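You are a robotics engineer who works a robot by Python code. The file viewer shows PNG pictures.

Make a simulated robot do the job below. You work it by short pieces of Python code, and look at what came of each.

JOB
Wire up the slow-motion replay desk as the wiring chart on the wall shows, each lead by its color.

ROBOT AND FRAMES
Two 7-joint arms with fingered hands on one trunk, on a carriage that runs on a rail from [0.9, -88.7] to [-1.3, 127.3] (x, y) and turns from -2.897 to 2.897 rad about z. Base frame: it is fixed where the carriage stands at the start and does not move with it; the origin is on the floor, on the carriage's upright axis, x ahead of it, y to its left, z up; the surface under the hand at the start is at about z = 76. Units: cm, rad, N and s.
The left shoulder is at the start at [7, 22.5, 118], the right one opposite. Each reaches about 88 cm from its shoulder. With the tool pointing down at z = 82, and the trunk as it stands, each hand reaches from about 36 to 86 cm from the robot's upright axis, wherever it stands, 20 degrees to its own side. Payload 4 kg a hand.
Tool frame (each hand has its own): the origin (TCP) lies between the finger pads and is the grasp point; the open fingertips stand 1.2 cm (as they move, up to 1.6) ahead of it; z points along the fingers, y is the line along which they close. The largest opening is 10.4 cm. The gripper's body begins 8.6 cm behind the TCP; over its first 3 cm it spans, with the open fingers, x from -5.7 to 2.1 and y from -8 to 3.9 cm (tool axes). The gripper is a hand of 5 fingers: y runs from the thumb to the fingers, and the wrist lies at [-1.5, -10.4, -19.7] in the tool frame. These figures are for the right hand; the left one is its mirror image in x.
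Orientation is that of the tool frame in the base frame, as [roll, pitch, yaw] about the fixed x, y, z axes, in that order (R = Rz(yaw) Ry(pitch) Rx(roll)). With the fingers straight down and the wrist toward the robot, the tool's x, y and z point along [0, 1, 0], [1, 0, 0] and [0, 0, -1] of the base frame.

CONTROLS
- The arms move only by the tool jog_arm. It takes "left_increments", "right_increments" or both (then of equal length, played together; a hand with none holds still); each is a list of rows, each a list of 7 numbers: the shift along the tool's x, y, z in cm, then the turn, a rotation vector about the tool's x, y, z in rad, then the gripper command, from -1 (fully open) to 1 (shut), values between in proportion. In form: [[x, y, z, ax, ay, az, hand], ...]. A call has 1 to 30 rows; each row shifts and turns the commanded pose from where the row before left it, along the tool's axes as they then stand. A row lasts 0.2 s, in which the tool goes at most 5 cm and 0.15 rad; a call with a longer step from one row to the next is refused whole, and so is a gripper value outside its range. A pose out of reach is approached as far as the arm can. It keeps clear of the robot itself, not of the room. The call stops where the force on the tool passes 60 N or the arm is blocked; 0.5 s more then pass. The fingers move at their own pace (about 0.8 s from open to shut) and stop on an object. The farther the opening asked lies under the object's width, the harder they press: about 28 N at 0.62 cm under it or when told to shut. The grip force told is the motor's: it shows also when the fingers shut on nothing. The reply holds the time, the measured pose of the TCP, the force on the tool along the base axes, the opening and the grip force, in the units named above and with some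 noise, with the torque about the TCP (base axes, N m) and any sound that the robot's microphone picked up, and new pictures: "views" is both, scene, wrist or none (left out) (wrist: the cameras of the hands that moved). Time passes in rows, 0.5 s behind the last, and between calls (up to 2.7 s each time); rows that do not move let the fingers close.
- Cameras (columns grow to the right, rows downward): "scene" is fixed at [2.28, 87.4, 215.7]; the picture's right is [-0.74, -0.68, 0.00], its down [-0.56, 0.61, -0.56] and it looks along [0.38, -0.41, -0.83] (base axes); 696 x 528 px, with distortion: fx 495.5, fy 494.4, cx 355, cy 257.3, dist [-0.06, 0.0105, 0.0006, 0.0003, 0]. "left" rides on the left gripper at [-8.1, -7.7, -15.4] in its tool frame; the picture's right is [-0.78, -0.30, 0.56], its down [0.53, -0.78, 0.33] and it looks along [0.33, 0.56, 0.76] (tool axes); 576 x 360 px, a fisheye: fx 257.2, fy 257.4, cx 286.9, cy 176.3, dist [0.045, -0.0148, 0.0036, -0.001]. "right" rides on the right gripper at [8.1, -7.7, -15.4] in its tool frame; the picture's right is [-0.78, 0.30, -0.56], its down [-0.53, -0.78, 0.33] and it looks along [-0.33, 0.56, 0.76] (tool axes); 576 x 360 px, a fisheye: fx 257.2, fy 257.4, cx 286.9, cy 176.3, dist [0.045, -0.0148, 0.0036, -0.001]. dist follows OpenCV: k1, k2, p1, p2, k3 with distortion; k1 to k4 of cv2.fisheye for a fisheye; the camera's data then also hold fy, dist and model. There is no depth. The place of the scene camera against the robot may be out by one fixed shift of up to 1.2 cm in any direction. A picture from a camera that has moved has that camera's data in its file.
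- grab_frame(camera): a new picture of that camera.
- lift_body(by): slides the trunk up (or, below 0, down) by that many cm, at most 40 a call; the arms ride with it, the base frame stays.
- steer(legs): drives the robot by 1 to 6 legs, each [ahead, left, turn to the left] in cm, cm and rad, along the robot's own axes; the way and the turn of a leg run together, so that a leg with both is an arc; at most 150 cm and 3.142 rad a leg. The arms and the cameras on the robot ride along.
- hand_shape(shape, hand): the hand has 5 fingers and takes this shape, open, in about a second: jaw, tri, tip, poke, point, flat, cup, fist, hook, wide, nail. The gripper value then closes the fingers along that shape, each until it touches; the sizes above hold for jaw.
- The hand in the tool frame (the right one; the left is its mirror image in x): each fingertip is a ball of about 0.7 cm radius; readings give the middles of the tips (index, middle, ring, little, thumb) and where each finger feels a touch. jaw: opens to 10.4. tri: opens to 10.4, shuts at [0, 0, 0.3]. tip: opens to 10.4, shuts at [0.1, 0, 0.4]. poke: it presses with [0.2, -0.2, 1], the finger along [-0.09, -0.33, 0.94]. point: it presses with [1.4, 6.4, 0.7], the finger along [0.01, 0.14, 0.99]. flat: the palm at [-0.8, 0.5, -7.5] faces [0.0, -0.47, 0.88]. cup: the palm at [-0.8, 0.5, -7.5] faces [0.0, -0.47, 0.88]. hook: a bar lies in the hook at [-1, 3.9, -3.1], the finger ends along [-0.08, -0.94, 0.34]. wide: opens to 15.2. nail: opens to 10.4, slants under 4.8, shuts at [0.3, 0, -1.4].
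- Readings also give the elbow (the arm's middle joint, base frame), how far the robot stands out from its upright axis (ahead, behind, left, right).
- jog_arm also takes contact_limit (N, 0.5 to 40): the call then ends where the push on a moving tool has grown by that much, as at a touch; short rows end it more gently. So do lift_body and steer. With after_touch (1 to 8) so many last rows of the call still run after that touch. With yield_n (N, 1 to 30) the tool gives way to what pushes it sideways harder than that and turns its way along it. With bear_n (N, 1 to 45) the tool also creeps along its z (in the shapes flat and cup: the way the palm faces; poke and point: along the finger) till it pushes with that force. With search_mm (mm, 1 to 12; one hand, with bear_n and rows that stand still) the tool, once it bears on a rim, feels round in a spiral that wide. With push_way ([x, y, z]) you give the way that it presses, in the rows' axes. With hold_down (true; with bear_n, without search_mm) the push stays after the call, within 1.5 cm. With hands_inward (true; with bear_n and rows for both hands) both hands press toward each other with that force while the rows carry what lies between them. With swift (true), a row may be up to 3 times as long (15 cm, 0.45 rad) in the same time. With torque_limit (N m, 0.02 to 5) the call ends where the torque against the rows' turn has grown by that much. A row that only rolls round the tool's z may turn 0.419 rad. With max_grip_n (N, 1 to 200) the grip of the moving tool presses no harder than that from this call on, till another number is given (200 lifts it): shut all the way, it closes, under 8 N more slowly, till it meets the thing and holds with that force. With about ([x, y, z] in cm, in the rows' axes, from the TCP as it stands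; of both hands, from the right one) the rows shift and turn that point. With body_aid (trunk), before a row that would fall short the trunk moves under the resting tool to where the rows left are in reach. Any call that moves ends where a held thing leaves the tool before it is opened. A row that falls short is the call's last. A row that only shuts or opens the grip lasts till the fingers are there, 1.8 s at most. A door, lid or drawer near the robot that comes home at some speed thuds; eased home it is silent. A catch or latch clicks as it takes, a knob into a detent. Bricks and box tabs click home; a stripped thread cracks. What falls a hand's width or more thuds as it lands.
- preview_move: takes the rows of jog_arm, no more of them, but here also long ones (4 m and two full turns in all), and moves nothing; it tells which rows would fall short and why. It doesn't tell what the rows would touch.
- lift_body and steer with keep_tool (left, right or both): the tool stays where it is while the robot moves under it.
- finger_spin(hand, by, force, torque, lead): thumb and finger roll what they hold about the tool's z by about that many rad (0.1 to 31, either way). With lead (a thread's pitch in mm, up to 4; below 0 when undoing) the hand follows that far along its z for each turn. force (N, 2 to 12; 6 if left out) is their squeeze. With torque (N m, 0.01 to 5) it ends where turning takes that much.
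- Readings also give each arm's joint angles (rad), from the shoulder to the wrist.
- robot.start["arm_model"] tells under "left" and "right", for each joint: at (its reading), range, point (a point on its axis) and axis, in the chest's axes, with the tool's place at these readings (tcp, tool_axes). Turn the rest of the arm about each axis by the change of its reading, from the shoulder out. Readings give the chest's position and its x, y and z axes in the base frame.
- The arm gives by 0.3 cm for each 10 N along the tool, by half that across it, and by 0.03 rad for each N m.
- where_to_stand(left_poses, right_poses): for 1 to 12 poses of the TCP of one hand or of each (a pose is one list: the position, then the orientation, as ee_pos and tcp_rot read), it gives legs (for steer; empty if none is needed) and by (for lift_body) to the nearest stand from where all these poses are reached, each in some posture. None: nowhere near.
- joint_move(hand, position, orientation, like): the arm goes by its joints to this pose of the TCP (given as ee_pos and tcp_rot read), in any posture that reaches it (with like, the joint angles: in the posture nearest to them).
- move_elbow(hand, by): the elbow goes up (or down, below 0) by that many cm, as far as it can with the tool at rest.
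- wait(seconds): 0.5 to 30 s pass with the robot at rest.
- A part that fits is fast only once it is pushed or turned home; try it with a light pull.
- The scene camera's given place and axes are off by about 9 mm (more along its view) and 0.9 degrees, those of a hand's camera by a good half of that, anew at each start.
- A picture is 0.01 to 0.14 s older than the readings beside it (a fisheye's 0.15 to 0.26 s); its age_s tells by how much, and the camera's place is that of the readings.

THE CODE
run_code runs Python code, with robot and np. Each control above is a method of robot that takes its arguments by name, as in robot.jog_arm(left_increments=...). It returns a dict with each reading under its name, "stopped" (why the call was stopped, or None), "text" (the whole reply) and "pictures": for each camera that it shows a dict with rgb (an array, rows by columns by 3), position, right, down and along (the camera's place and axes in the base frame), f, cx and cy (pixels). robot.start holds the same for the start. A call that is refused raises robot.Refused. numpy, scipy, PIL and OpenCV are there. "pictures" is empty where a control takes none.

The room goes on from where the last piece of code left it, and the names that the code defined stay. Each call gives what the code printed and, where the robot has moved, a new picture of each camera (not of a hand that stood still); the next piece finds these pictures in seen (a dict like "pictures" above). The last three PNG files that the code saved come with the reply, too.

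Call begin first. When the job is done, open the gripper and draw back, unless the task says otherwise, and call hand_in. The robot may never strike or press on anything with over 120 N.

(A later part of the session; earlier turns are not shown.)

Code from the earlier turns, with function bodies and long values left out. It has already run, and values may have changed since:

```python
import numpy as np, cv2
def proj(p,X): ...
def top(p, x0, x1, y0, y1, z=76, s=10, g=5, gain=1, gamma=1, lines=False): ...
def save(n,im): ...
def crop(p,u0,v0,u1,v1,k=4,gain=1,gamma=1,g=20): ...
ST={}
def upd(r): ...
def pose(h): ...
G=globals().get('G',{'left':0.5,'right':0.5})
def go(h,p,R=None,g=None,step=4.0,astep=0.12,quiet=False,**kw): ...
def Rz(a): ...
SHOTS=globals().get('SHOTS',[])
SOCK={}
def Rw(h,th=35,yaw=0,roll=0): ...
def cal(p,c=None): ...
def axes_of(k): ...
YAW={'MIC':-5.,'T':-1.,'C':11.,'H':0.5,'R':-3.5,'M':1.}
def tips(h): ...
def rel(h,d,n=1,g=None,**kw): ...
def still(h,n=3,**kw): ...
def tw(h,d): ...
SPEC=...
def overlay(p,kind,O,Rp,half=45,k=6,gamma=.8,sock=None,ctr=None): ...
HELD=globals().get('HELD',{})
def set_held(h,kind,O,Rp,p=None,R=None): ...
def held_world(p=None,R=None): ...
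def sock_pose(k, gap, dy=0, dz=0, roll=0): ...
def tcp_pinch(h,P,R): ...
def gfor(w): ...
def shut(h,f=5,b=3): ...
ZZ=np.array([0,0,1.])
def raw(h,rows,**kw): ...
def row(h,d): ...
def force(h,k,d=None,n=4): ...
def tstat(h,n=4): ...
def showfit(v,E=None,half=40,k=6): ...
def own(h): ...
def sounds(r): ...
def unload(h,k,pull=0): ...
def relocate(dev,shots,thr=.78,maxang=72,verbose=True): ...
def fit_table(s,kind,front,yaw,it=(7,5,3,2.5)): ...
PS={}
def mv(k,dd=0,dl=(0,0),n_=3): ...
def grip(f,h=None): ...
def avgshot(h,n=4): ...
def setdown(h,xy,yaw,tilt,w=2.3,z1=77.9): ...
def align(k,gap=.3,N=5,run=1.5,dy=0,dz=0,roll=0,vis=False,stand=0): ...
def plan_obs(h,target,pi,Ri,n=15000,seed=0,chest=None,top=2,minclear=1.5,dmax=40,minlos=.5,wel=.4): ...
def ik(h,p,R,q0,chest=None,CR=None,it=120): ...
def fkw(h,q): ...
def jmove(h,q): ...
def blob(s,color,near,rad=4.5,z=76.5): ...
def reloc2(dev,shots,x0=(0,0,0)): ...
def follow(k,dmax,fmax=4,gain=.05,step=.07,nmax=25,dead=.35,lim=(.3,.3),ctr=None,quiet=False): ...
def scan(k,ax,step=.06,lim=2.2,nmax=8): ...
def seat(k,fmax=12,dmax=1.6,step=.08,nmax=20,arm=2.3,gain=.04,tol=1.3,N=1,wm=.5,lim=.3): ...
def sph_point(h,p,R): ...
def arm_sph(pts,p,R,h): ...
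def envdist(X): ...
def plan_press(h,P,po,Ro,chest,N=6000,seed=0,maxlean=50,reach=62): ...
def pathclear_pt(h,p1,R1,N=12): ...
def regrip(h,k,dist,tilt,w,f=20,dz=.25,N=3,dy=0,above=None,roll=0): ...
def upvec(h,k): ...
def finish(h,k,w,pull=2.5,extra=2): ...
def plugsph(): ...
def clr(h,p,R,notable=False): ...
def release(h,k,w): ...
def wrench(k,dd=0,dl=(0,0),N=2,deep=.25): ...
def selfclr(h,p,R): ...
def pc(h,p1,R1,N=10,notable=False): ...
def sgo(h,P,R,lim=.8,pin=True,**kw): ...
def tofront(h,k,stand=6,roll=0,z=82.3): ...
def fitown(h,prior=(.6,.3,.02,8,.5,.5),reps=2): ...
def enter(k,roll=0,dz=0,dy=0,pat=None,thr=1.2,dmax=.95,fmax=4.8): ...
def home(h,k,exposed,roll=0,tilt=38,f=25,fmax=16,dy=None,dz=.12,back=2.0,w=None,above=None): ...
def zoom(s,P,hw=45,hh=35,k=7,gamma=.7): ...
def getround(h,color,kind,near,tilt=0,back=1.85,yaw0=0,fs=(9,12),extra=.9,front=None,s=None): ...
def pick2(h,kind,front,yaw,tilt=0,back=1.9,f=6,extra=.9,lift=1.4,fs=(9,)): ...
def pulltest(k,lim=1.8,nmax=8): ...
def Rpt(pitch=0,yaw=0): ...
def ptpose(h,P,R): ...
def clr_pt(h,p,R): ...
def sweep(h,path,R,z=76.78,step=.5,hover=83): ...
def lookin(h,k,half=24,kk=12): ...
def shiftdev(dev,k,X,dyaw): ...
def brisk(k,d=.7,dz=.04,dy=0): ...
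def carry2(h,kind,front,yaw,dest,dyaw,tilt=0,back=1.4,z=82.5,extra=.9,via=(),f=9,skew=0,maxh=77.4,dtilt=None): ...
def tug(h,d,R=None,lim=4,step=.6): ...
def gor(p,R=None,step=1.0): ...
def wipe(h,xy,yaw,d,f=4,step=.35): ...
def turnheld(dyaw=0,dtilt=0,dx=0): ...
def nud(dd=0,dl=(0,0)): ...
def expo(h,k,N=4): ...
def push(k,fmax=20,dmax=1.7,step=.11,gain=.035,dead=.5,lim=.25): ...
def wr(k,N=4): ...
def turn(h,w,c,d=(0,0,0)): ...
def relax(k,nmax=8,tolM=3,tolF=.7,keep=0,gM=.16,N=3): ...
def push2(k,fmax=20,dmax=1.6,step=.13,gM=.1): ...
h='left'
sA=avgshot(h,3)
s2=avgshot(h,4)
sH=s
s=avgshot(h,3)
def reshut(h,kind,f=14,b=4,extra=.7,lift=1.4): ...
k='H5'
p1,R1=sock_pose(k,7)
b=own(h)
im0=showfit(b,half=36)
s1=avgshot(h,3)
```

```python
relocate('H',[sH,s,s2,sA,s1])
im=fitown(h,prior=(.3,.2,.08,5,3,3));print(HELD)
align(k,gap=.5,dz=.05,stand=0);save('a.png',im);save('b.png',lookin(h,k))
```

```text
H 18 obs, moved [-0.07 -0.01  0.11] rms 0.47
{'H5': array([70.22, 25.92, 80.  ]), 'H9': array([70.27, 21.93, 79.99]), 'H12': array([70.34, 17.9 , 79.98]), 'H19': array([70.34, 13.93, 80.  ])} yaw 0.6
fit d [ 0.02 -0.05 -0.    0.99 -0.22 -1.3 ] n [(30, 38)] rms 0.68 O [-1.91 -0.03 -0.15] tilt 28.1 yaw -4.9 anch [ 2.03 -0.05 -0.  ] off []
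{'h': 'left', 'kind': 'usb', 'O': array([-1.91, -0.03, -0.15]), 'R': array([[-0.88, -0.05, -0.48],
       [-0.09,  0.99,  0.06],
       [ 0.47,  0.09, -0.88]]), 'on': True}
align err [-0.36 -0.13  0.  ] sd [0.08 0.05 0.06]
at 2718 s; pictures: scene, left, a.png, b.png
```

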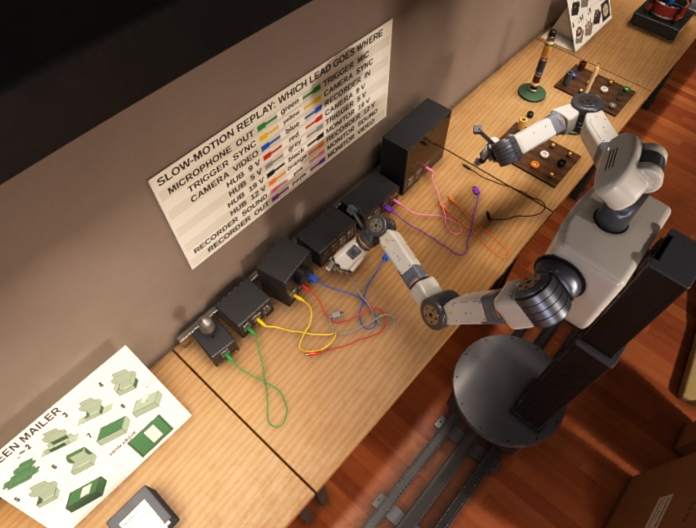

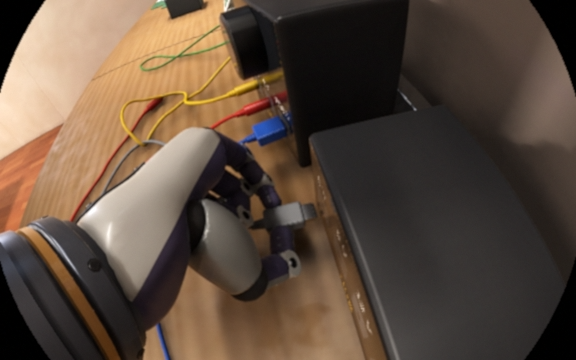

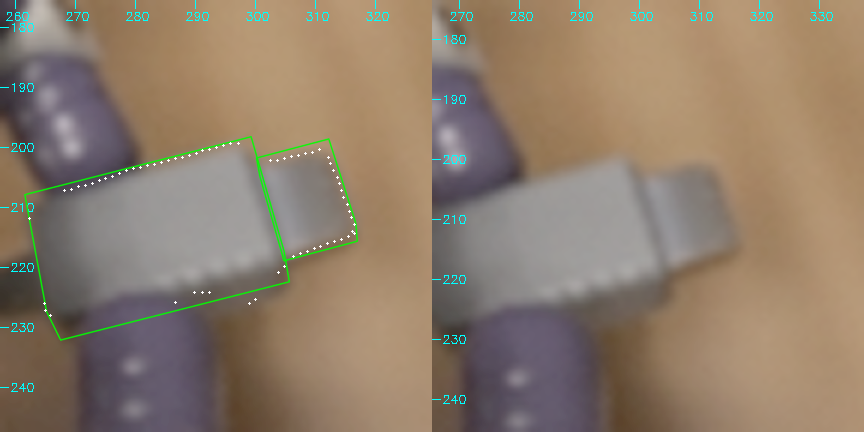

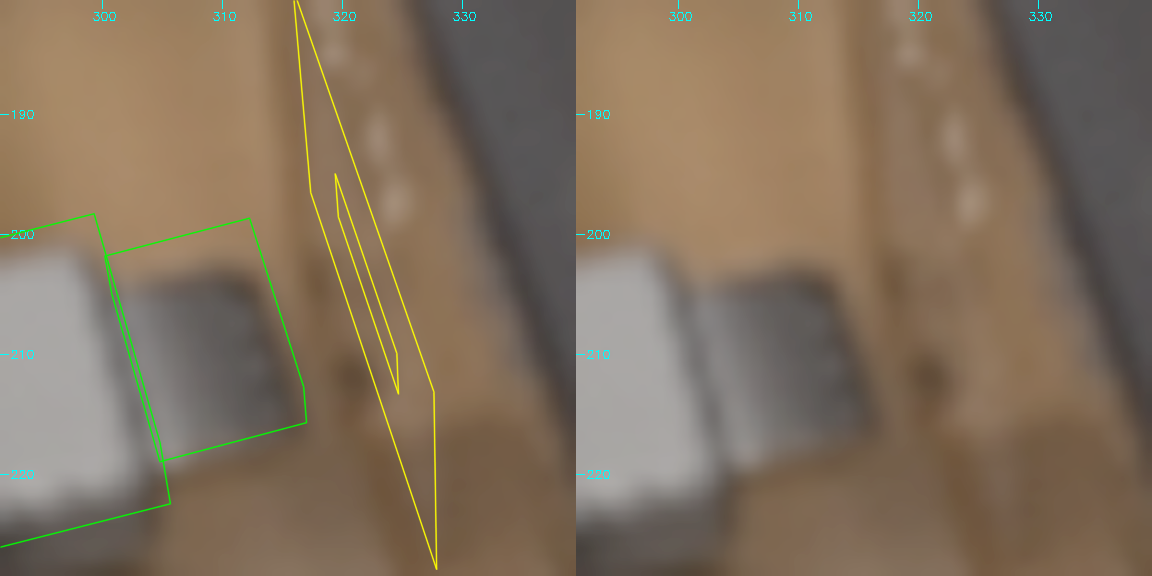

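```python
n,l=axes_of(k);res=plan_obs('right',SOCK[k]-n*1.0,*pose('left'),dmax=32,top=3)
print(pose('right')[0],ST['right_joint angles'],ST['right_elbow'],ST['left_elbow'])
```

```text
Counter({'los': 11759, 'reach': 3241}) 0
[ 50.73 -27.07  98.69] [1.395, 0.878, -1.513, 2.222, 0.789, -2.009, 2.735] [30.3, -49.41, 115.93] [27.36, 23.02, 92.83]
at 2718 s; pictures: none, as the robot has not moved
```

```python
for cy in(6,12,18):
    ch=np.array([-.1,cy,119.8]);q,e,ea,m,pts=ik('left',*pose('left'),ST['left_joint angles'],chest=ch,it=80);print(cy,round(e,2),round(m,2),pts[3].round(0),np.round(q,2))
    res=plan_obs('right',SOCK[k]-n*1.0,*pose('left'),dmax=34,top=2,chest=ch)
```

```text
6 0.0 0.27 [28. 24. 93.] [ 0.61 -0.13 -0.32  1.06 -0.75 -1.57  2.1 ]
Counter({'los': 11759, 'reach': 3241}) 0
12 0.0 0.21 [29. 27. 95.] [ 0.68 -0.19 -0.44  0.93 -0.71 -1.63  2.23]
Counter({'los': 11759, 'reach': 3241}) 0
18 0.0 0.14 [31. 31. 98.] [ 0.79 -0.27 -0.6   0.73 -0.58 -1.66  2.39]
Counter({'los': 11759, 'reach': 3241}) 0
at 2718 s; pictures: none, as the robot has not moved
```

```python
for cy,cz in((6,111),(12,108),(12,113)):
    ch=np.array([-.1,cy,cz]);q,e,ea,m,pts=ik('left',*pose('left'),ST['left_joint angles'],chest=ch,it=80);print(cy,cz,round(e,2),round(m,2),pts[3].round(0),np.round(q,2))
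    res=plan_obs('right',SOCK[k]-n*1.0,*pose('left'),dmax=38,top=2,chest=ch,minlos=.3)
```

```text
6 111 0.0 0.23 [29. 22. 86.] [ 0.65 -0.17 -0.25  1.26 -0.82 -1.71  1.9 ]
phi 74 el 20 d 24 los 0.4 az 31 e 5 roll -67 [80.66 11.16 88.36] elbow [ 39.19 -21.32 100.71]
phi 75 el 32 d 32 los 0.4 az 31 e -3 roll -68 [79.69  6.82 94.32] elbow [ 39.33 -26.33 106.23]
12 108 0.0 0.15 [30. 26. 85.] [ 0.73 -0.25 -0.33  1.19 -0.83 -1.81  1.95]
phi 74 el 20 d 24 los 0.4 az 31 e 5 roll -67 [80.66 11.16 88.36] elbow [ 38.72 -20.63 100.53]
phi 76 el 31 d 26 los 0.5 az 42 e 7 roll -69 [79.74 14.24 94.15] elbow [ 39.81 -18.85 103.69]
12 113 0.0 0.18 [29. 27. 89.] [ 0.7  -0.22 -0.38  1.11 -0.77 -1.74  2.07]
phi 74 el 20 d 24 los 0.4 az 31 e 5 roll -67 [80.66 11.16 88.36] elbow [ 38.11 -18.97 101.79]
phi 75 el 32 d 32 los 0.4 az 31 e -3 roll -68 [79.69  6.82 94.32] elbow [ 37.44 -23.47 104.67]
at 2718 s; pictures: none, as the robot has not moved
```

```python
rel(h,-n*4.,n=5,quiet=True)
O_,Rp=held_world(*pose(h));p,R=pose(h);yh=np.degrees(np.arctan2(-R[0,1],R[1,1]));print(yh,O_)
setdown(h,(62,24.5),5,30,w=2.5,z1=77.7);HELD['on']=False
G[h]=gfor(2.4);sgo(h,[59,25.5,82],Rw(h,10,0));upd(robot.wait(seconds=.5));s=avgshot(h,3)
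save('a.png',top(cal(s),52,70,14,34,z=76.5,s=40,g=1,gamma=.8))
```

```text
5.357208167168768 [64.9  26.08 80.16]
at 2728 s; pictures: scene, left, a.png
```

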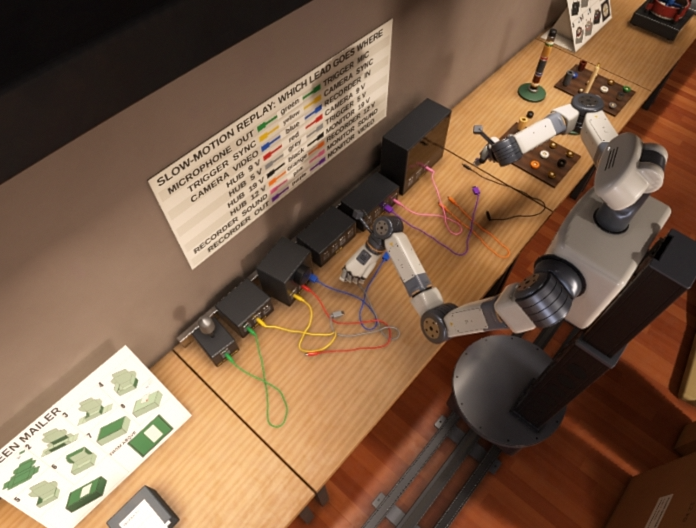

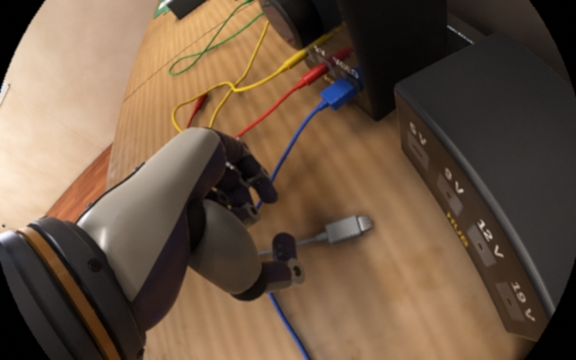

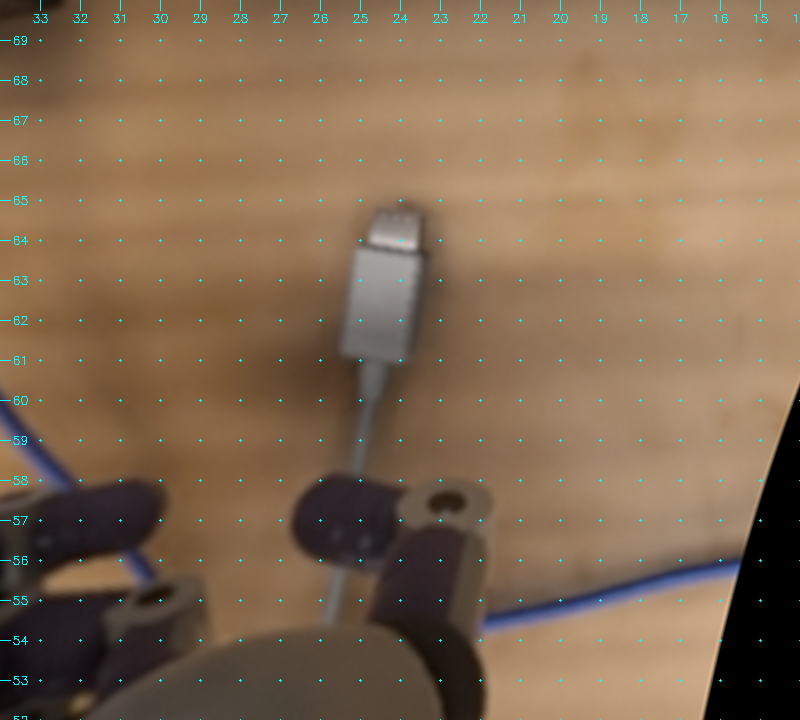

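```python
O,yw,E=fit_table(s,'usb',np.array([63.8,24.2]),-7)
pick2(h,'usb',O[:2],yw,tilt=0,back=1.75,f=7,extra=.8,fs=(10,13))
```

```text
on table: front [63.83 24.25] yaw -8.7 n 91
left p=[61.93 24.73 75.38] F=[-0.36  0.32  2.6 ] w=2.40 gf=0.1 | left_touch: [[-0.6, 1.6, -0.71], -, -, -, -]
tips [62.43 26.68 76.83 61.81 22.79 76.95]
left p=[61.88 24.73 75.37] F=[0.19 1.04 3.  ] w=1.31 gf=6.9 | left_touch: [[-0.34, 1.01, -1.06], -, -, -, [-0.14, -0.9, -1.3]]
tips [62.36 26.   76.81 61.95 23.17 76.89]
on table: front [63.81 24.46] yaw -9.0 n 79
grip 9.6 1.21
grip 13.3 1.21
touch [-0.01  0.8  -1.   -0.12 -0.89 -1.1 ] w,gf [ 1.21 12.63] tips [-0.29  1.32 -1.44 -0.31 -1.53 -1.52] others []
O [-1.88  0.18 -1.06] axis [-1.   -0.01  0.  ]
at 2741 s; pictures: scene, left, a.png
```

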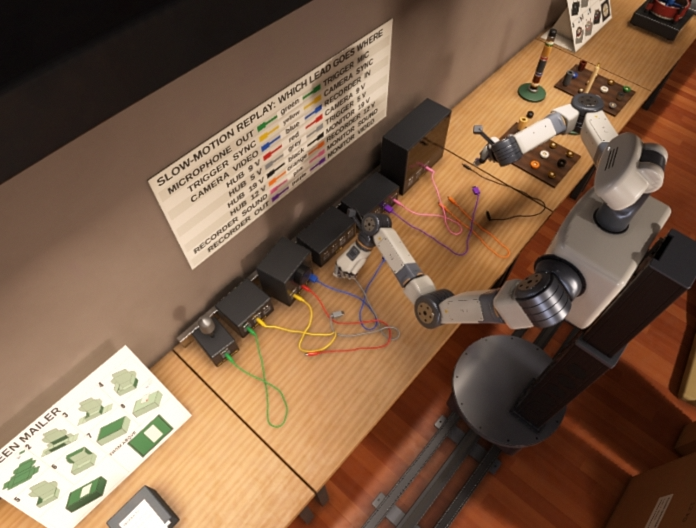

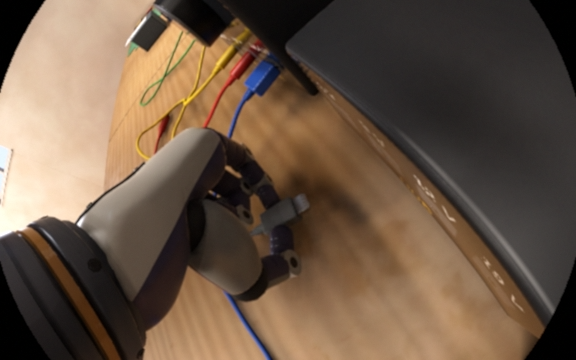

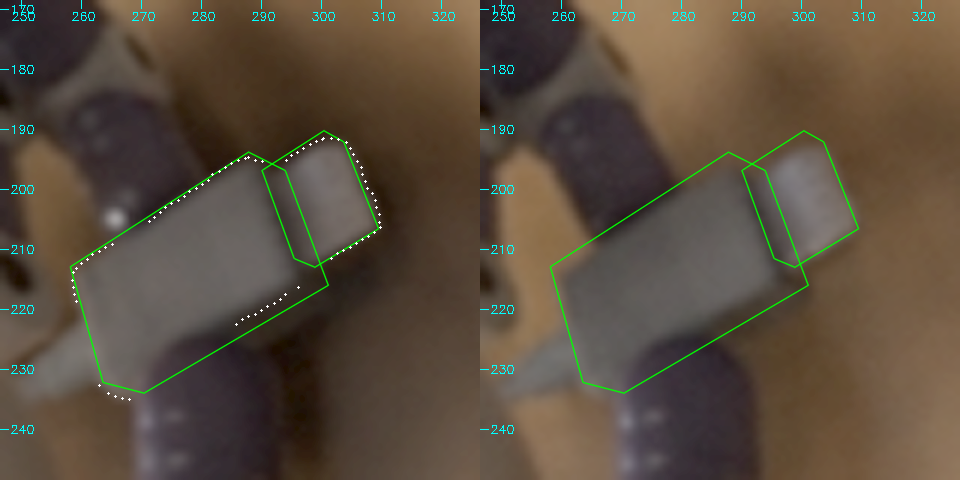

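```python
p1,R1=sock_pose(k,6.);print(pc(h,p1,R1),clr(h,*sock_pose(k,-.6)))
rel(h,[0,0,1.5],n=2,quiet=True);go(h,p1,R1,step=.8,astep=.05,quiet=True);upd(robot.wait(seconds=.5));tstat(h,2)
O_old=HELD['O'].copy();R_old=HELD['R'].copy()
im=fitown(h,prior=(.3,.2,.05,4,1.5,1.5));print(HELD);save('a.png',im)
```

```text
((1.43, 'table', 0), 32.3) [(0.04, 'H', 4), (2.23, 'C', 7)]
touch [-0.02  0.79 -0.97 -0.12 -0.91 -1.1 ] w,gf [ 1.2  12.85] tips [-0.29  1.32 -1.44 -0.31 -1.53 -1.52] others []
fit d [-0.01  0.   -0.02 -0.09 -0.03 -0.33] n [(32, 36)] rms 0.79 O [-1.92  0.11 -1.02] tilt 0.5 yaw -1.3 anch [ 1.64  0.   -0.02] off []
{'h': 'left', 'kind': 'usb', 'O': array([-1.92,  0.11, -1.02]), 'R': array([[-1.  , -0.02, -0.01],
       [-0.02,  1.  ,  0.01],
       [ 0.01,  0.01, -1.  ]]), 'on': True}
at 2744 s; pictures: scene, left, a.png
```

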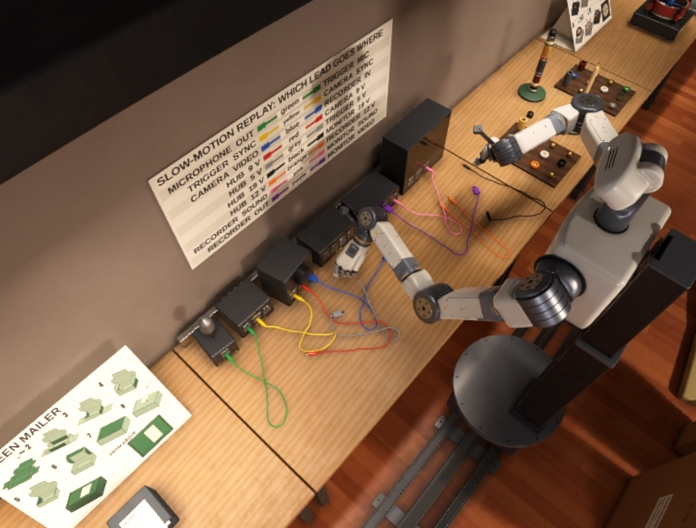

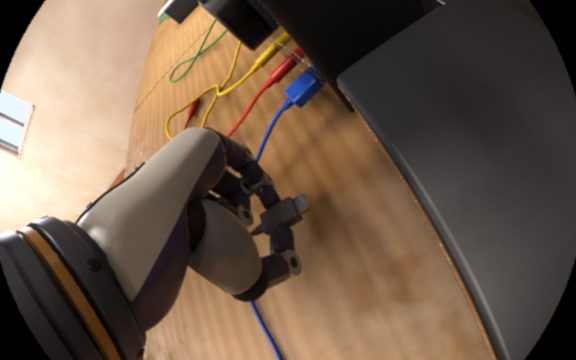

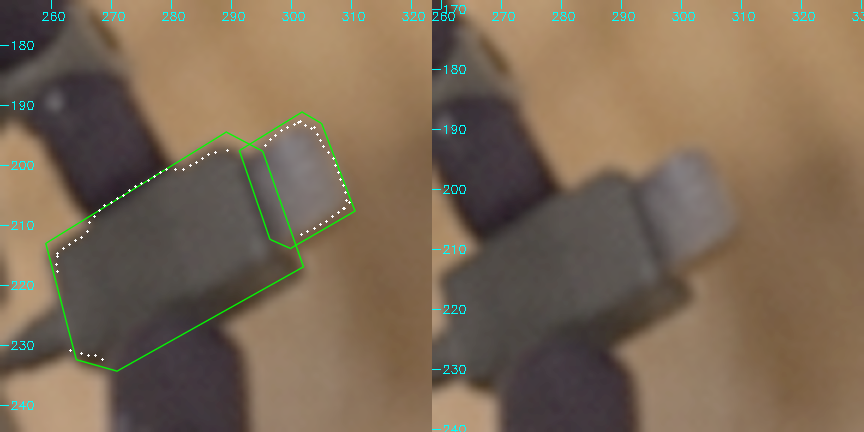

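```python
HELD['O']=np.array([-1.87,.03,-1.04])
PATF=[(0,0),(0,.14),(0,-.14),(.13,.05),(-.13,.05),(.13,-.1),(-.13,-.1),(0,.28),(0,-.28),(.13,.2),(-.13,.2)]
ok=enter(k,dz=.03,dmax=.7,pat=PATF,fmax=5)
```

```text
(0.71, 'H', 4) 32.5
align err [-0.28 -0.09  0.03] sd [0.06 0.05 0.07]
[0. 0.] touch at -0.20 [-1.36 -0.09 -0.18] 1.16
[0.   0.14] touch at -0.22 [-2.25 -0.05 -0.1 ] 1.16
[ 0.   -0.14] touch at -0.16 [-3.03  0.2  -0.09] 1.15
[0.13 0.05] touch at -0.14 [-2.    0.42 -0.36] 1.19
[-0.13  0.05] touch at -0.08 [-1.31 -0.09 -0.4 ] 1.19
[ 0.13 -0.1 ] touch at -0.07 [-1.77 -0.23 -0.5 ] 1.11
[-0.13 -0.1 ] touch at -0.16 [-2.7   0.47 -0.03] 1.1
[0.   0.28] touch at -0.17 [-1.2   0.03 -0.15] 1.1
[ 0.   -0.28] touch at -0.15 [-1.71  0.24  0.27] 1.12
[0.13 0.2 ] touch at -0.32 [-1.6   0.04 -0.64] 1.12
an earlier spot was deeper
[ 0.13 -0.1 ] touch at -0.13 [-1.51 -0.16 -0.71] 1.08
True -0.04412133041146454 [ 0.13 -0.1 ]
d [0.02 0.32] F [1.8 1.8 2.8 2.9 3.8 5.3] lat [ 0.11 -0.21] side [-1.45 -0.53] w 1.15
touch [-0.1   0.69 -1.12 -0.41 -1.02 -1.29] w,gf [ 1.15 13.5 ] tips [-0.36  1.19 -1.37 -0.38 -1.52 -1.41] others []
at 2818 s; pictures: scene, left, a.png
```

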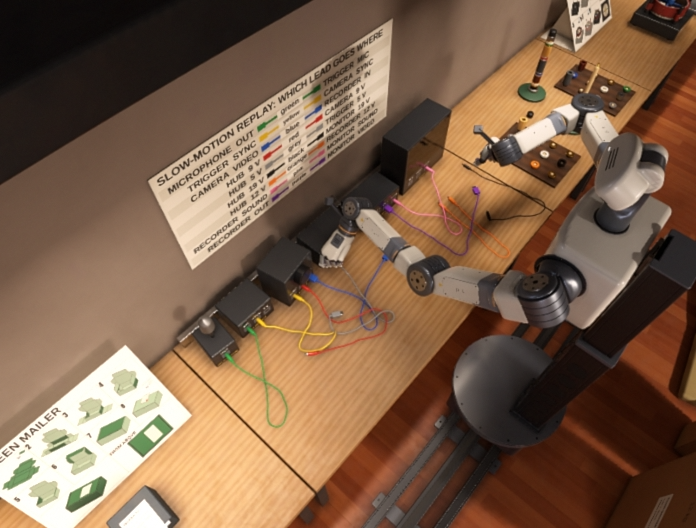

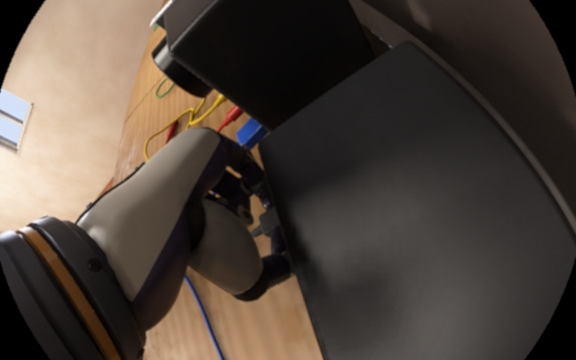

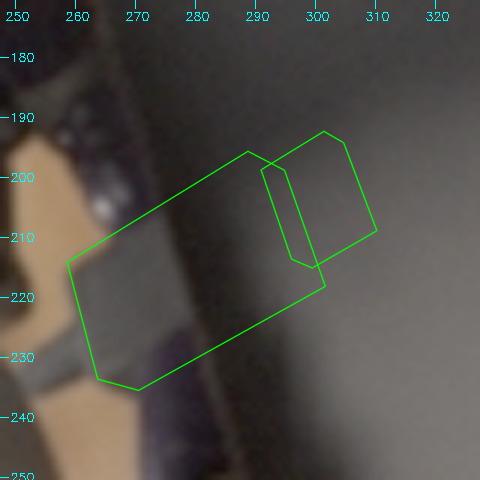

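```python
def rock(k,ax,angs,hold=3.):
    h=HELD['h'];n,l=axes_of(k);A={'roll':n,'pitch':l,'yaw':ZZ}[ax];cur=0;F=PS['F']
    for a in angs:
        p,R=pose(h);c=SOCK[k]-p;dd=float(np.clip((hold+F[0])*.04,-.1,.08));s=np.clip(F[1:]*.04*(np.abs(F[1:])>.35),-.06,.06)
        turn(h,A*(a-cur),c,n*dd+l*s[0]+ZZ*s[1]);cur=a;PS['d']+=dd;PS['lat']=PS['lat']+s;F=mv(k,0,n_=3)
        print(ax,a,'d %.2f dc %.2f'%(PS['d'],PS['d']+F[0]/18),PS['lat'].round(2),F.round(1))
    return F
rock(k,'roll',[0,0,0,2.5,5,7.5,5,2.5,0,-2.5,-5,-7.5,-5,-2.5,0]);tstat(h,2);save('a.png',showfit(own(h)))
```

```text
roll 0 d 0.22 dc 0.04 [ 0.05 -0.23] [-3.4 -1.2 -0.1]
roll 0 d 0.21 dc 0.03 [-0.   -0.23] [-3.3 -0.8 -0.5]
roll 0 d 0.20 dc 0.04 [-0.03 -0.26] [-2.9  0.4 -0.5]
roll 2.5 d 0.20 dc 0.15 [-0.02 -0.28] [-1.  -0.3 -0.2]
roll 5 d 0.28 dc 0.18 [-0.02 -0.28] [-1.8  1.1 -0.6]
roll 7.5 d 0.33 dc 0.16 [ 0.03 -0.3 ] [-2.9  0.1 -0.1]
roll 5 d 0.33 dc 0.27 [ 0.03 -0.3 ] [-1.1  0.4 -0.2]
roll 2.5 d 0.41 dc 0.17 [ 0.04 -0.3 ] [-4.2  0.4  0. ]
roll 0 d 0.36 dc 0.21 [ 0.06 -0.3 ] [-2.8  0.1 -0.7]
roll -2.5 d 0.37 dc 0.21 [ 0.06 -0.33] [-2.9 -0.2 -0.6]
roll -5 d 0.37 dc 0.12 [ 0.06 -0.35] [-4.5  0.5 -1.6]
roll -7.5 d 0.31 dc 0.16 [ 0.08 -0.41] [-2.8 -0.5 -0.2]
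roll -5 d 0.32 dc 0.08 [ 0.06 -0.41] [-4.2  0.2 -0.7]
roll -2.5 d 0.27 dc 0.13 [ 0.06 -0.44] [-2.5  0.1 -0.4]
roll 0 d 0.29 dc 0.03 [ 0.06 -0.46] [-4.6  0.3 -0.3]
touch [-0.07  0.68 -1.21 -0.33 -1.04 -1.41] w,gf [ 1.18 13.05] tips [-0.36  1.19 -1.37 -0.35 -1.4  -1.5 ] others []
at 2841 s; pictures: scene, a.png
```

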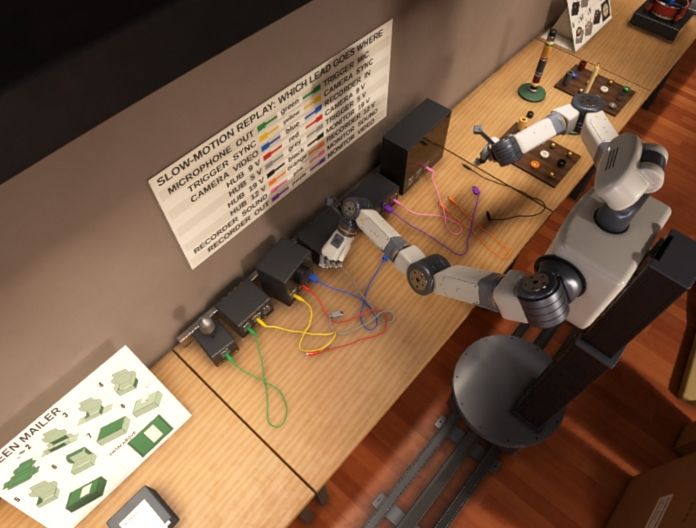

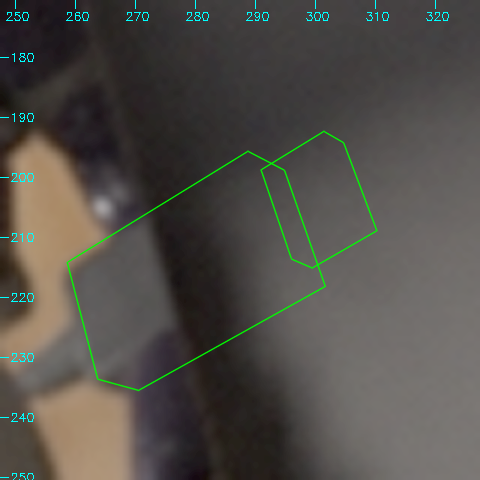

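```python
def nud(dd=0,dl=(0,0)):
    F=mv(k,dd,dl);print('d %.2f dc %.2f'%(PS['d'],PS['d']+F[0]/18),PS['lat'].round(2),'F',F.round(1),'M',ST[h+'_moment'],'w',ST[h+'_gripper_width'])
p,R=pose(h);turn(h,n*4,SOCK[k]-p);nud()
for i in range(4): nud(0,(0,.08))
for i in range(5):
    nud(.07)
    if -PS['F'][0]>5.2: break
save('a.png',showfit(own(h)));print(clr(h,*pose(h)))
```

```text
d 0.29 dc 0.25 [ 0.06 -0.46] F [-0.6 -0.2  0.3] M [-0.01, -0.01, 0.02] w 1.18
d 0.29 dc 0.14 [ 0.06 -0.38] F [-2.7 -0.9 -0. ] M [0.02, -0.01, -0.03] w 1.18
d 0.29 dc 0.15 [ 0.06 -0.3 ] F [-2.5 -0.8 -0.6] M [0.0, -0.02, -0.05] w 1.18
d 0.29 dc 0.17 [ 0.06 -0.22] F [-2.1 -1.1 -1.1] M [0.02, -0.01, -0.04] w 1.18
d 0.29 dc 0.17 [ 0.06 -0.14] F [-2.2 -0.3 -1.2] M [0.01, 0.0, -0.02] w 1.18
d 0.36 dc 0.20 [ 0.06 -0.14] F [-2.8  0.2 -1.4] M [-0.03, -0.04, 0.01] w 1.18
d 0.43 dc 0.16 [ 0.06 -0.14] F [-4.9  0.3 -1.1] M [0.0, -0.03, -0.02] w 1.17
d 0.50 dc 0.24 [ 0.06 -0.14] F [-4.6  0.1 -0.7] M [-0.01, -0.03, 0.0] w 1.17
d 0.57 dc 0.24 [ 0.06 -0.14] F [-5.8  0.1 -1.1] M [-0.02, -0.03, 0.0] w 1.17
[(-0.11, 'H', 4), (2.29, 'C', 7)]
at 2850 s; pictures: scene, left, a.png
```

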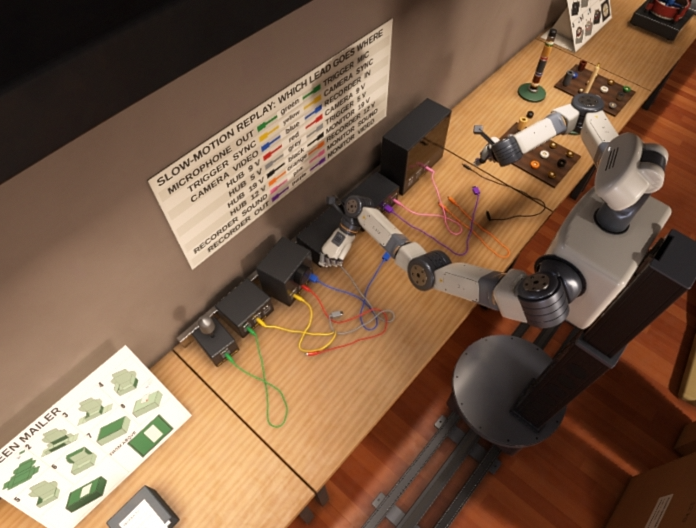

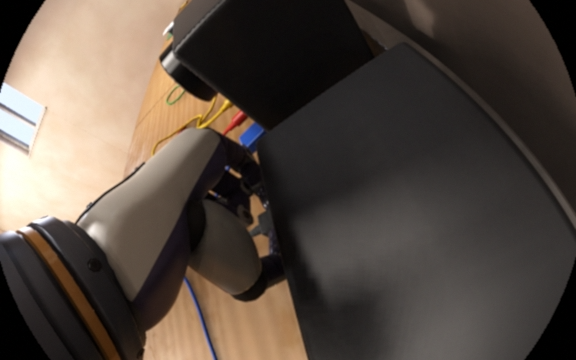

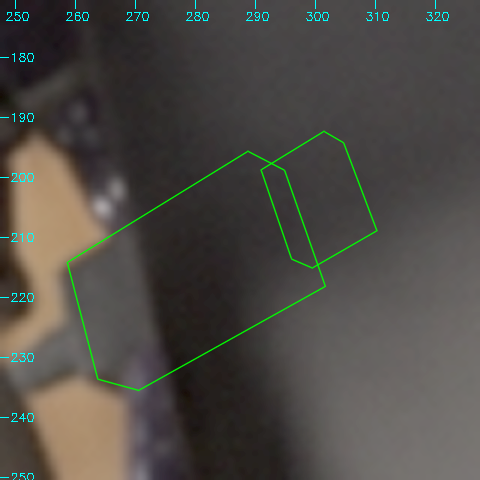

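```python
def rock(k,ax,angs,hold=3.,fz=False,ctr=None):
    h=HELD['h'];n,l=axes_of(k);A={'roll':n,'pitch':l,'yaw':ZZ}[ax];cur=0;F=PS['F']
    for a in angs:
        p,R=pose(h);c=SOCK[k]-p if ctr is None else R@np.array(ST[h+'_fingertips'])[[0,4]].mean(0)
        dd=float(np.clip((hold+F[0])*.04,-.1,.08));s=np.clip(F[1:]*.04*(np.abs(F[1:])>.5),-.05,.05)*[1,fz]
        r=turn(h,A*(a-cur),c,n*dd+l*s[0]+ZZ*s[1]);cur=a;PS['d']+=dd;PS['lat']=PS['lat']+s
        if sounds(r): print(sounds(r));PS['snap']=True
        F=mv(k,0,n_=3);print(ax,a,'d %.2f dc %.2f'%(PS['d'],PS['d']+F[0]/18),PS['lat'].round(2),F.round(1),ST[h+'_moment'])
    return F
rock(k,'pitch',[-2,-4,-6,-8],hold=4.5,ctr=1);rock(k,'yaw',[2,0,-2,0],hold=4.8);rock(k,'roll',[2,0,-2,0],hold=4.8)
tstat(h,2);save('a.png',showfit(own(h)));print(clr(h,*pose(h)))
```

```text
pitch -2 d 0.51 dc 0.26 [ 0.06 -0.14] [-4.6  0.1 -0.9] [-0.01, -0.05, 0.0]
pitch -4 d 0.51 dc 0.27 [ 0.06 -0.14] [-4.3 -0.2 -1.1] [-0.03, -0.01, -0.02]
pitch -6 d 0.52 dc 0.26 [ 0.06 -0.14] [-4.7 -0.1 -1. ] [-0.02, -0.03, 0.0]
pitch -8 d 0.51 dc 0.35 [ 0.06 -0.14] [-3.  -0.5 -1.4] [0.02, 0.0, -0.02]
yaw 2 d 0.58 dc 0.40 [ 0.04 -0.14] [-3.3  0.8 -1.7] [-0.03, -0.03, 0.02]
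yaw 0 d 0.64 dc 0.35 [ 0.07 -0.14] [-5.3  0.2 -0.9] [-0.02, -0.05, 0.01]
yaw -2 d 0.62 dc 0.38 [ 0.07 -0.14] [-4.3  0.1 -0.8] [-0.01, -0.04, -0.01]
yaw 0 d 0.64 dc 0.29 [ 0.07 -0.14] [-6.3  0.1 -0.6] [-0.04, -0.07, -0.03]
roll 2 d 0.58 dc 0.30 [ 0.07 -0.14] [-5.  -0.2 -0.9] [-0.02, -0.08, -0.01]
roll 0 d 0.57 dc 0.26 [ 0.07 -0.14] [-5.7 -0.7 -0.9] [0.04, -0.03, -0.08]
roll -2 d 0.54 dc 0.26 [ 0.05 -0.14] [-5.1 -0.3 -0.7] [0.03, -0.04, -0.02]
roll 0 d 0.53 dc 0.28 [ 0.05 -0.14] [-4.5 -1.2 -0.6] [0.01, -0.03, -0.04]
touch [-0.21  0.7  -1.21 -0.4  -1.   -1.2 ] w,gf [ 1.13 13.  ] tips [-0.32  1.2  -1.38 -0.52 -1.43 -1.51] others []
[(0.61, 'H', 4), (2.58, 'C', 7)]
at 2869 s; pictures: scene, left, a.png
```

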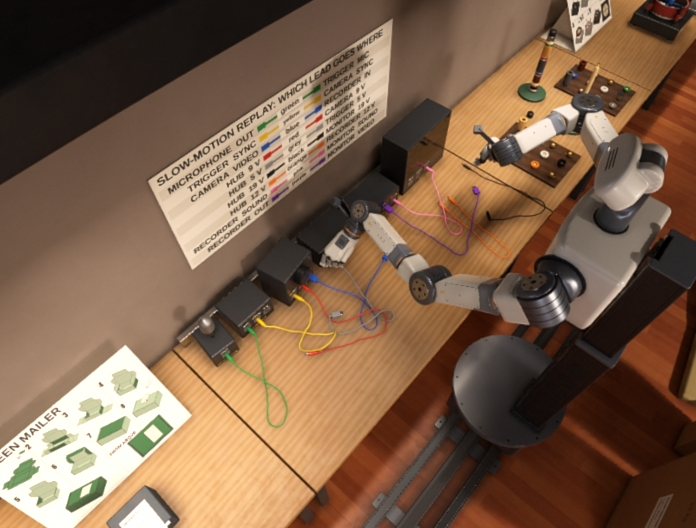

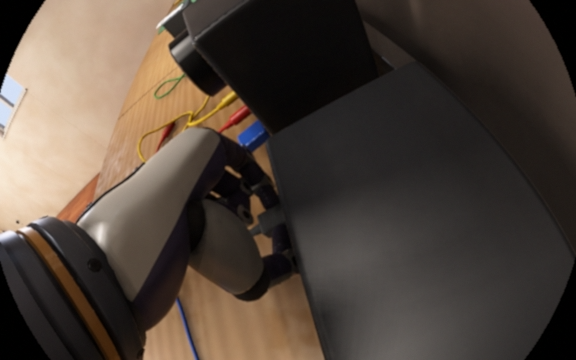

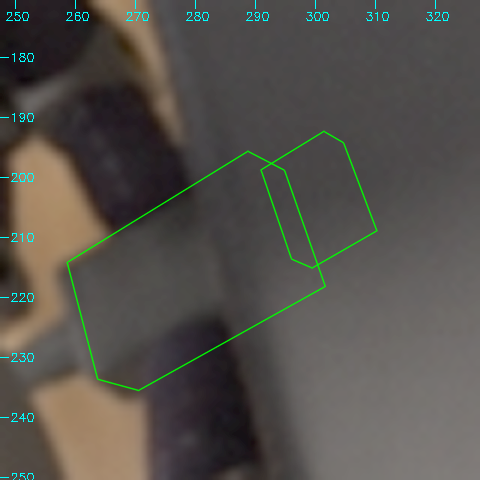

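```python
for i in range(6):
    nud(-.07)
    if PS['F'][0]>1.6: break
```

```text
d 0.46 dc 0.27 [ 0.05 -0.14] F [-3.4 -1.9 -0.9] M [0.02, -0.03, -0.04] w 1.13
d 0.39 dc 0.30 [ 0.05 -0.14] F [-1.5  0.  -0.8] M [-0.02, 0.0, -0.01] w 1.06
d 0.32 dc 0.35 [ 0.05 -0.14] F [ 0.5 -1.  -0.3] M [0.05, 0.04, -0.06] w 1.06
d 0.25 dc 0.39 [ 0.05 -0.14] F [ 2.5 -0.4 -0.6] M [0.04, 0.08, -0.03] w 1.06
at 2873 s; pictures: scene
```

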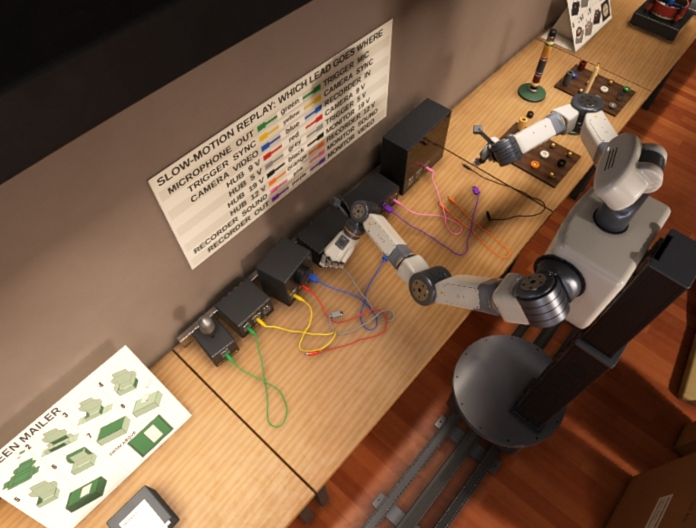

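```python
nud(.12);nud(.12);unload(h,k)
G[h]=gfor(2.5);still(h,n=4,quiet=True)
R=Rw(h,38,YAW['H']);go(h,tcp_pinch(h,SOCK[k]-n*2.6+[0,0,.9],R),R,step=.4,astep=.05,quiet=True,contact_limit=4);upd(robot.wait(seconds=.5))
a=avgshot(h,4);Rp=np.array([n,l,ZZ]).T
save('a.png',np.hstack([overlay(cal(a),kd,SOCK[k]-n*.45,Rp if kd else None,sock=k if kd else None,half=34,k=9,gamma=.6,ctr=SOCK[k]-n*1.2) for kd in('usb',None)]))
```

```text
d 0.37 dc 0.38 [ 0.05 -0.14] F [ 0.2 -0.3 -0.5] M [0.0, 0.02, 0.0] w 1.06
d 0.49 dc 0.43 [ 0.05 -0.14] F [-1.  -0.4 -0.5] M [0.01, -0.01, -0.05] w 1.07
force [ 0.67  0.05 -0.05]
at 2885 s; pictures: scene, left, a.png
```

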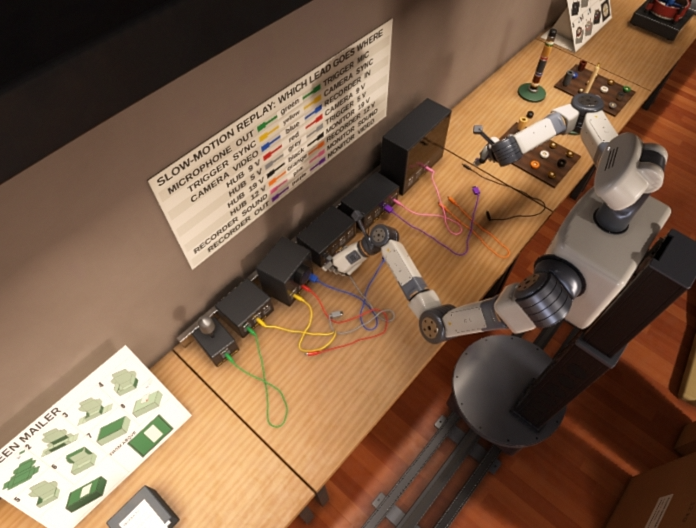

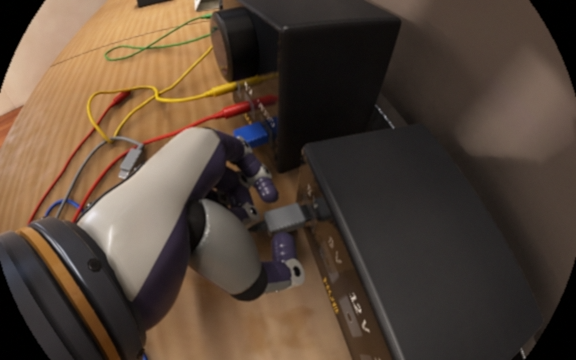

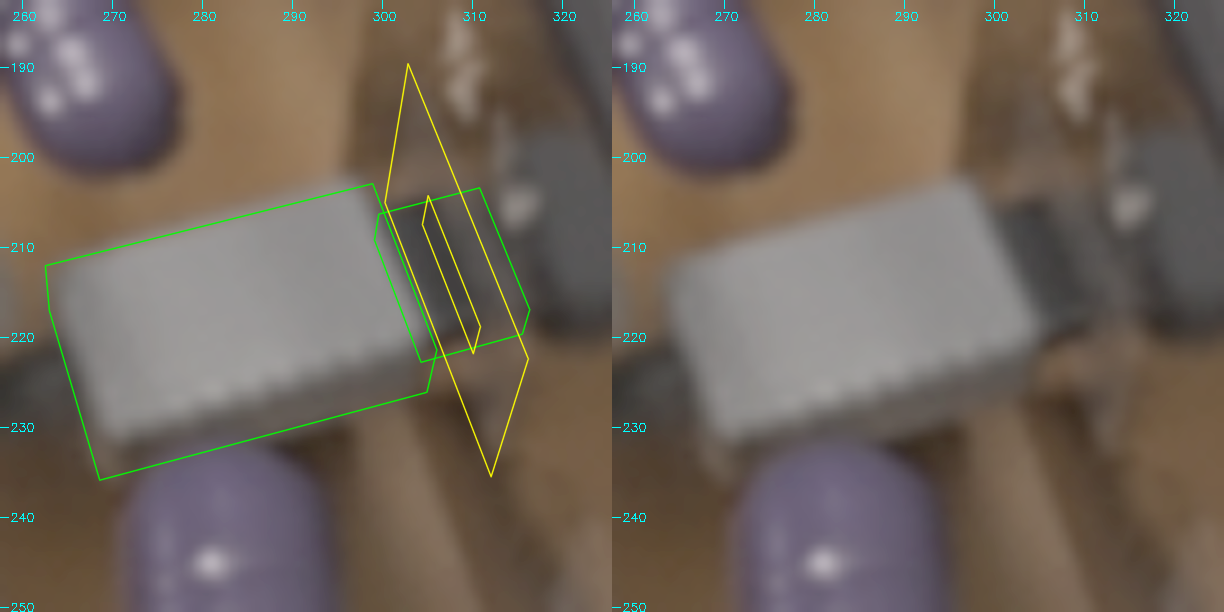

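```python
PS.pop('ax',None);regrip(h,k,.5+1.9,38,2.5,f=22,dz=.1,dy=0);tstat(h,2)
relax(k);sn=push2(k,fmax=16,dmax=1.5);print(sn)
a=avgshot(h,2);save('a.png',crop(a,250,180,330,250,k=8,gamma=.7))
if not sn: unload(h,k)
```

```text
left p=[68.53 26.06 78.86] F=[-0.68  0.39  0.11] w=1.03 gf=21.6 | left_touch: [[0.07, 0.73, -0.81], -, -, -, [0.05, -0.91, -1.03]]
touch [-0.08  0.78 -0.79  0.   -0.94 -0.99] w,gf [ 1.03 22.  ] tips [-0.43  1.18 -1.26 -0.33 -1.52 -1.54] others []
F [-0.9  0.1  0.8] M [ 0.6 -2.9  0.6] turned 0.0
F [ 0.1 -0.1  0.3] M [ 0.9 -1.3  0.6] turned 0.1
d 0.13 turned -0.3 F [-2.8  0.8  0.3] M [ 3.  1. -0.] w 1.03
d 0.26 turned -0.3 F [-5.8  0.5  0.3] M [ 3. -1.  2.] w 1.03
d 0.39 turned -0.3 F [-7.3  1.1  0.4] M [6. 3. 4.] w 1.03
d 0.52 turned 0.1 F [-9.7  0.6  0.4] M [0. 3. 5.] w 1.04
d 0.65 turned 0.6 F [-11.8  -0.7  -0.2] M [2. 5. 4.] w 1.06
d 0.78 turned 1.0 F [-5.6  0.5  0.2] M [1. 2. 3.] w 1.01
False
force [ 0.81 -0.79  0.51]
at 2911 s; pictures: scene, left, a.png
```

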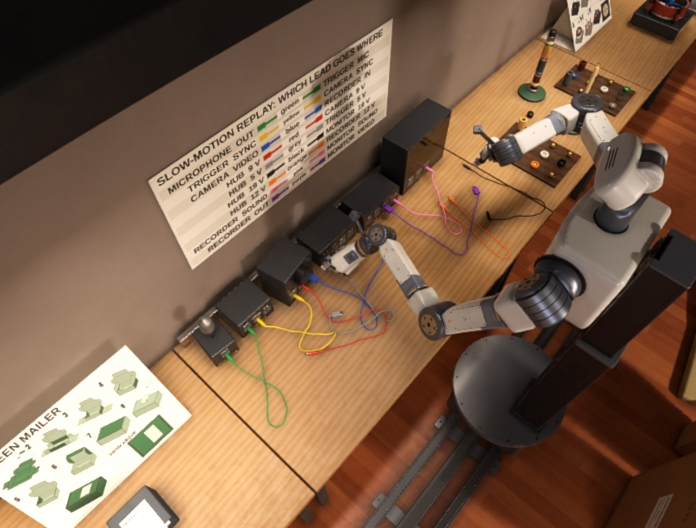

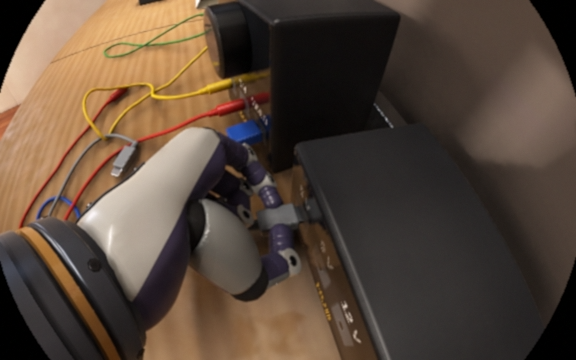

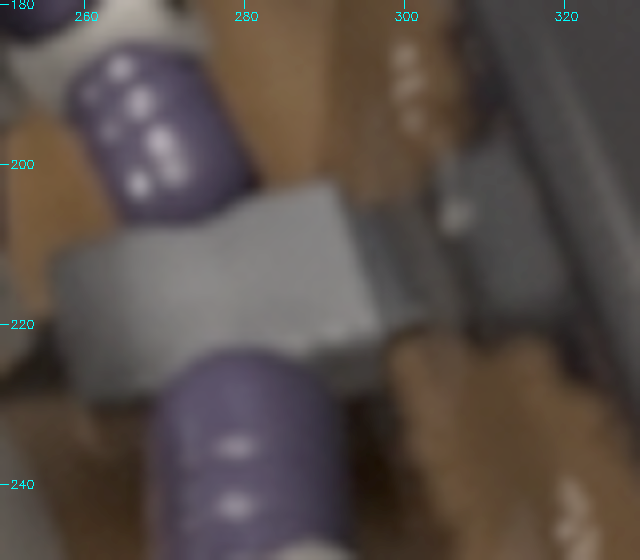

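```python
best=[]
for x in SHOTS:
    if x['cam']=='scene': continue
    c=cal(x);d=SOCK['H5']-c['position'];D=np.linalg.norm(d);ang=np.degrees(np.arccos(d@axes_of('H5')[0]/D))
    if d@np.array(c['along'])<.55*D: continue
    u,v=proj(c,SOCK['H5'])
    if 15<u<560 and 15<v<345 and ang<62: best.append((D/np.cos(np.radians(ang)),x['id'],x['cam'],round(D),round(ang),round(u),round(v)))
best.sort();print(best[:14])
ids=[];
for b in best:
    if all(abs(b[1]-i)>4 for i in ids): ids.append(b[1])
ids=ids[:6];print(ids)
ims=[zoom(SHOTS[i],SOCK['H5'],hw=22,hh=18,k=9,gamma=.55) for i in ids]
save('a.png',np.vstack([np.hstack(ims[:3]),np.hstack(ims[3:6])]))
```

```text
[(np.float64(26.918856778401477), 276, 'left', 18, 48, 519, 289), (np.float64(26.923289903446648), 277, 'left', 18, 49, 518, 289), (np.float64(27.516672379282454), 310, 'left', 17, 52, 507, 312), (np.float64(27.52183651219704), 309, 'left', 17, 52, 507, 313), (np.float64(28.32608837775382), 963, 'left', 24, 32, 295, 37), (np.float64(28.352186724476095), 275, 'left', 18, 50, 511, 286), (np.float64(28.89591133123085), 962, 'left', 24, 32, 298, 41), (np.float64(28.95361335181615), 308, 'left', 17, 53, 501, 311), (np.float64(29.575206223503486), 274, 'left', 19, 50, 506, 287), (np.float64(29.664659376742676), 961, 'left', 25, 34, 301, 45), (np.float64(30.931174421446613), 307, 'left', 18, 55, 492, 314), (np.float64(30.988811107953833), 273, 'left', 19, 52, 501, 293), (np.float64(31.420536941401615), 974, 'left', 27, 32, 275, 58), (np.float64(31.815353806501385), 964, 'left', 28, 28, 242, 37)]
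[276, 310, 963, 974, 635, 980]
at 2911 s; pictures: a.png
```

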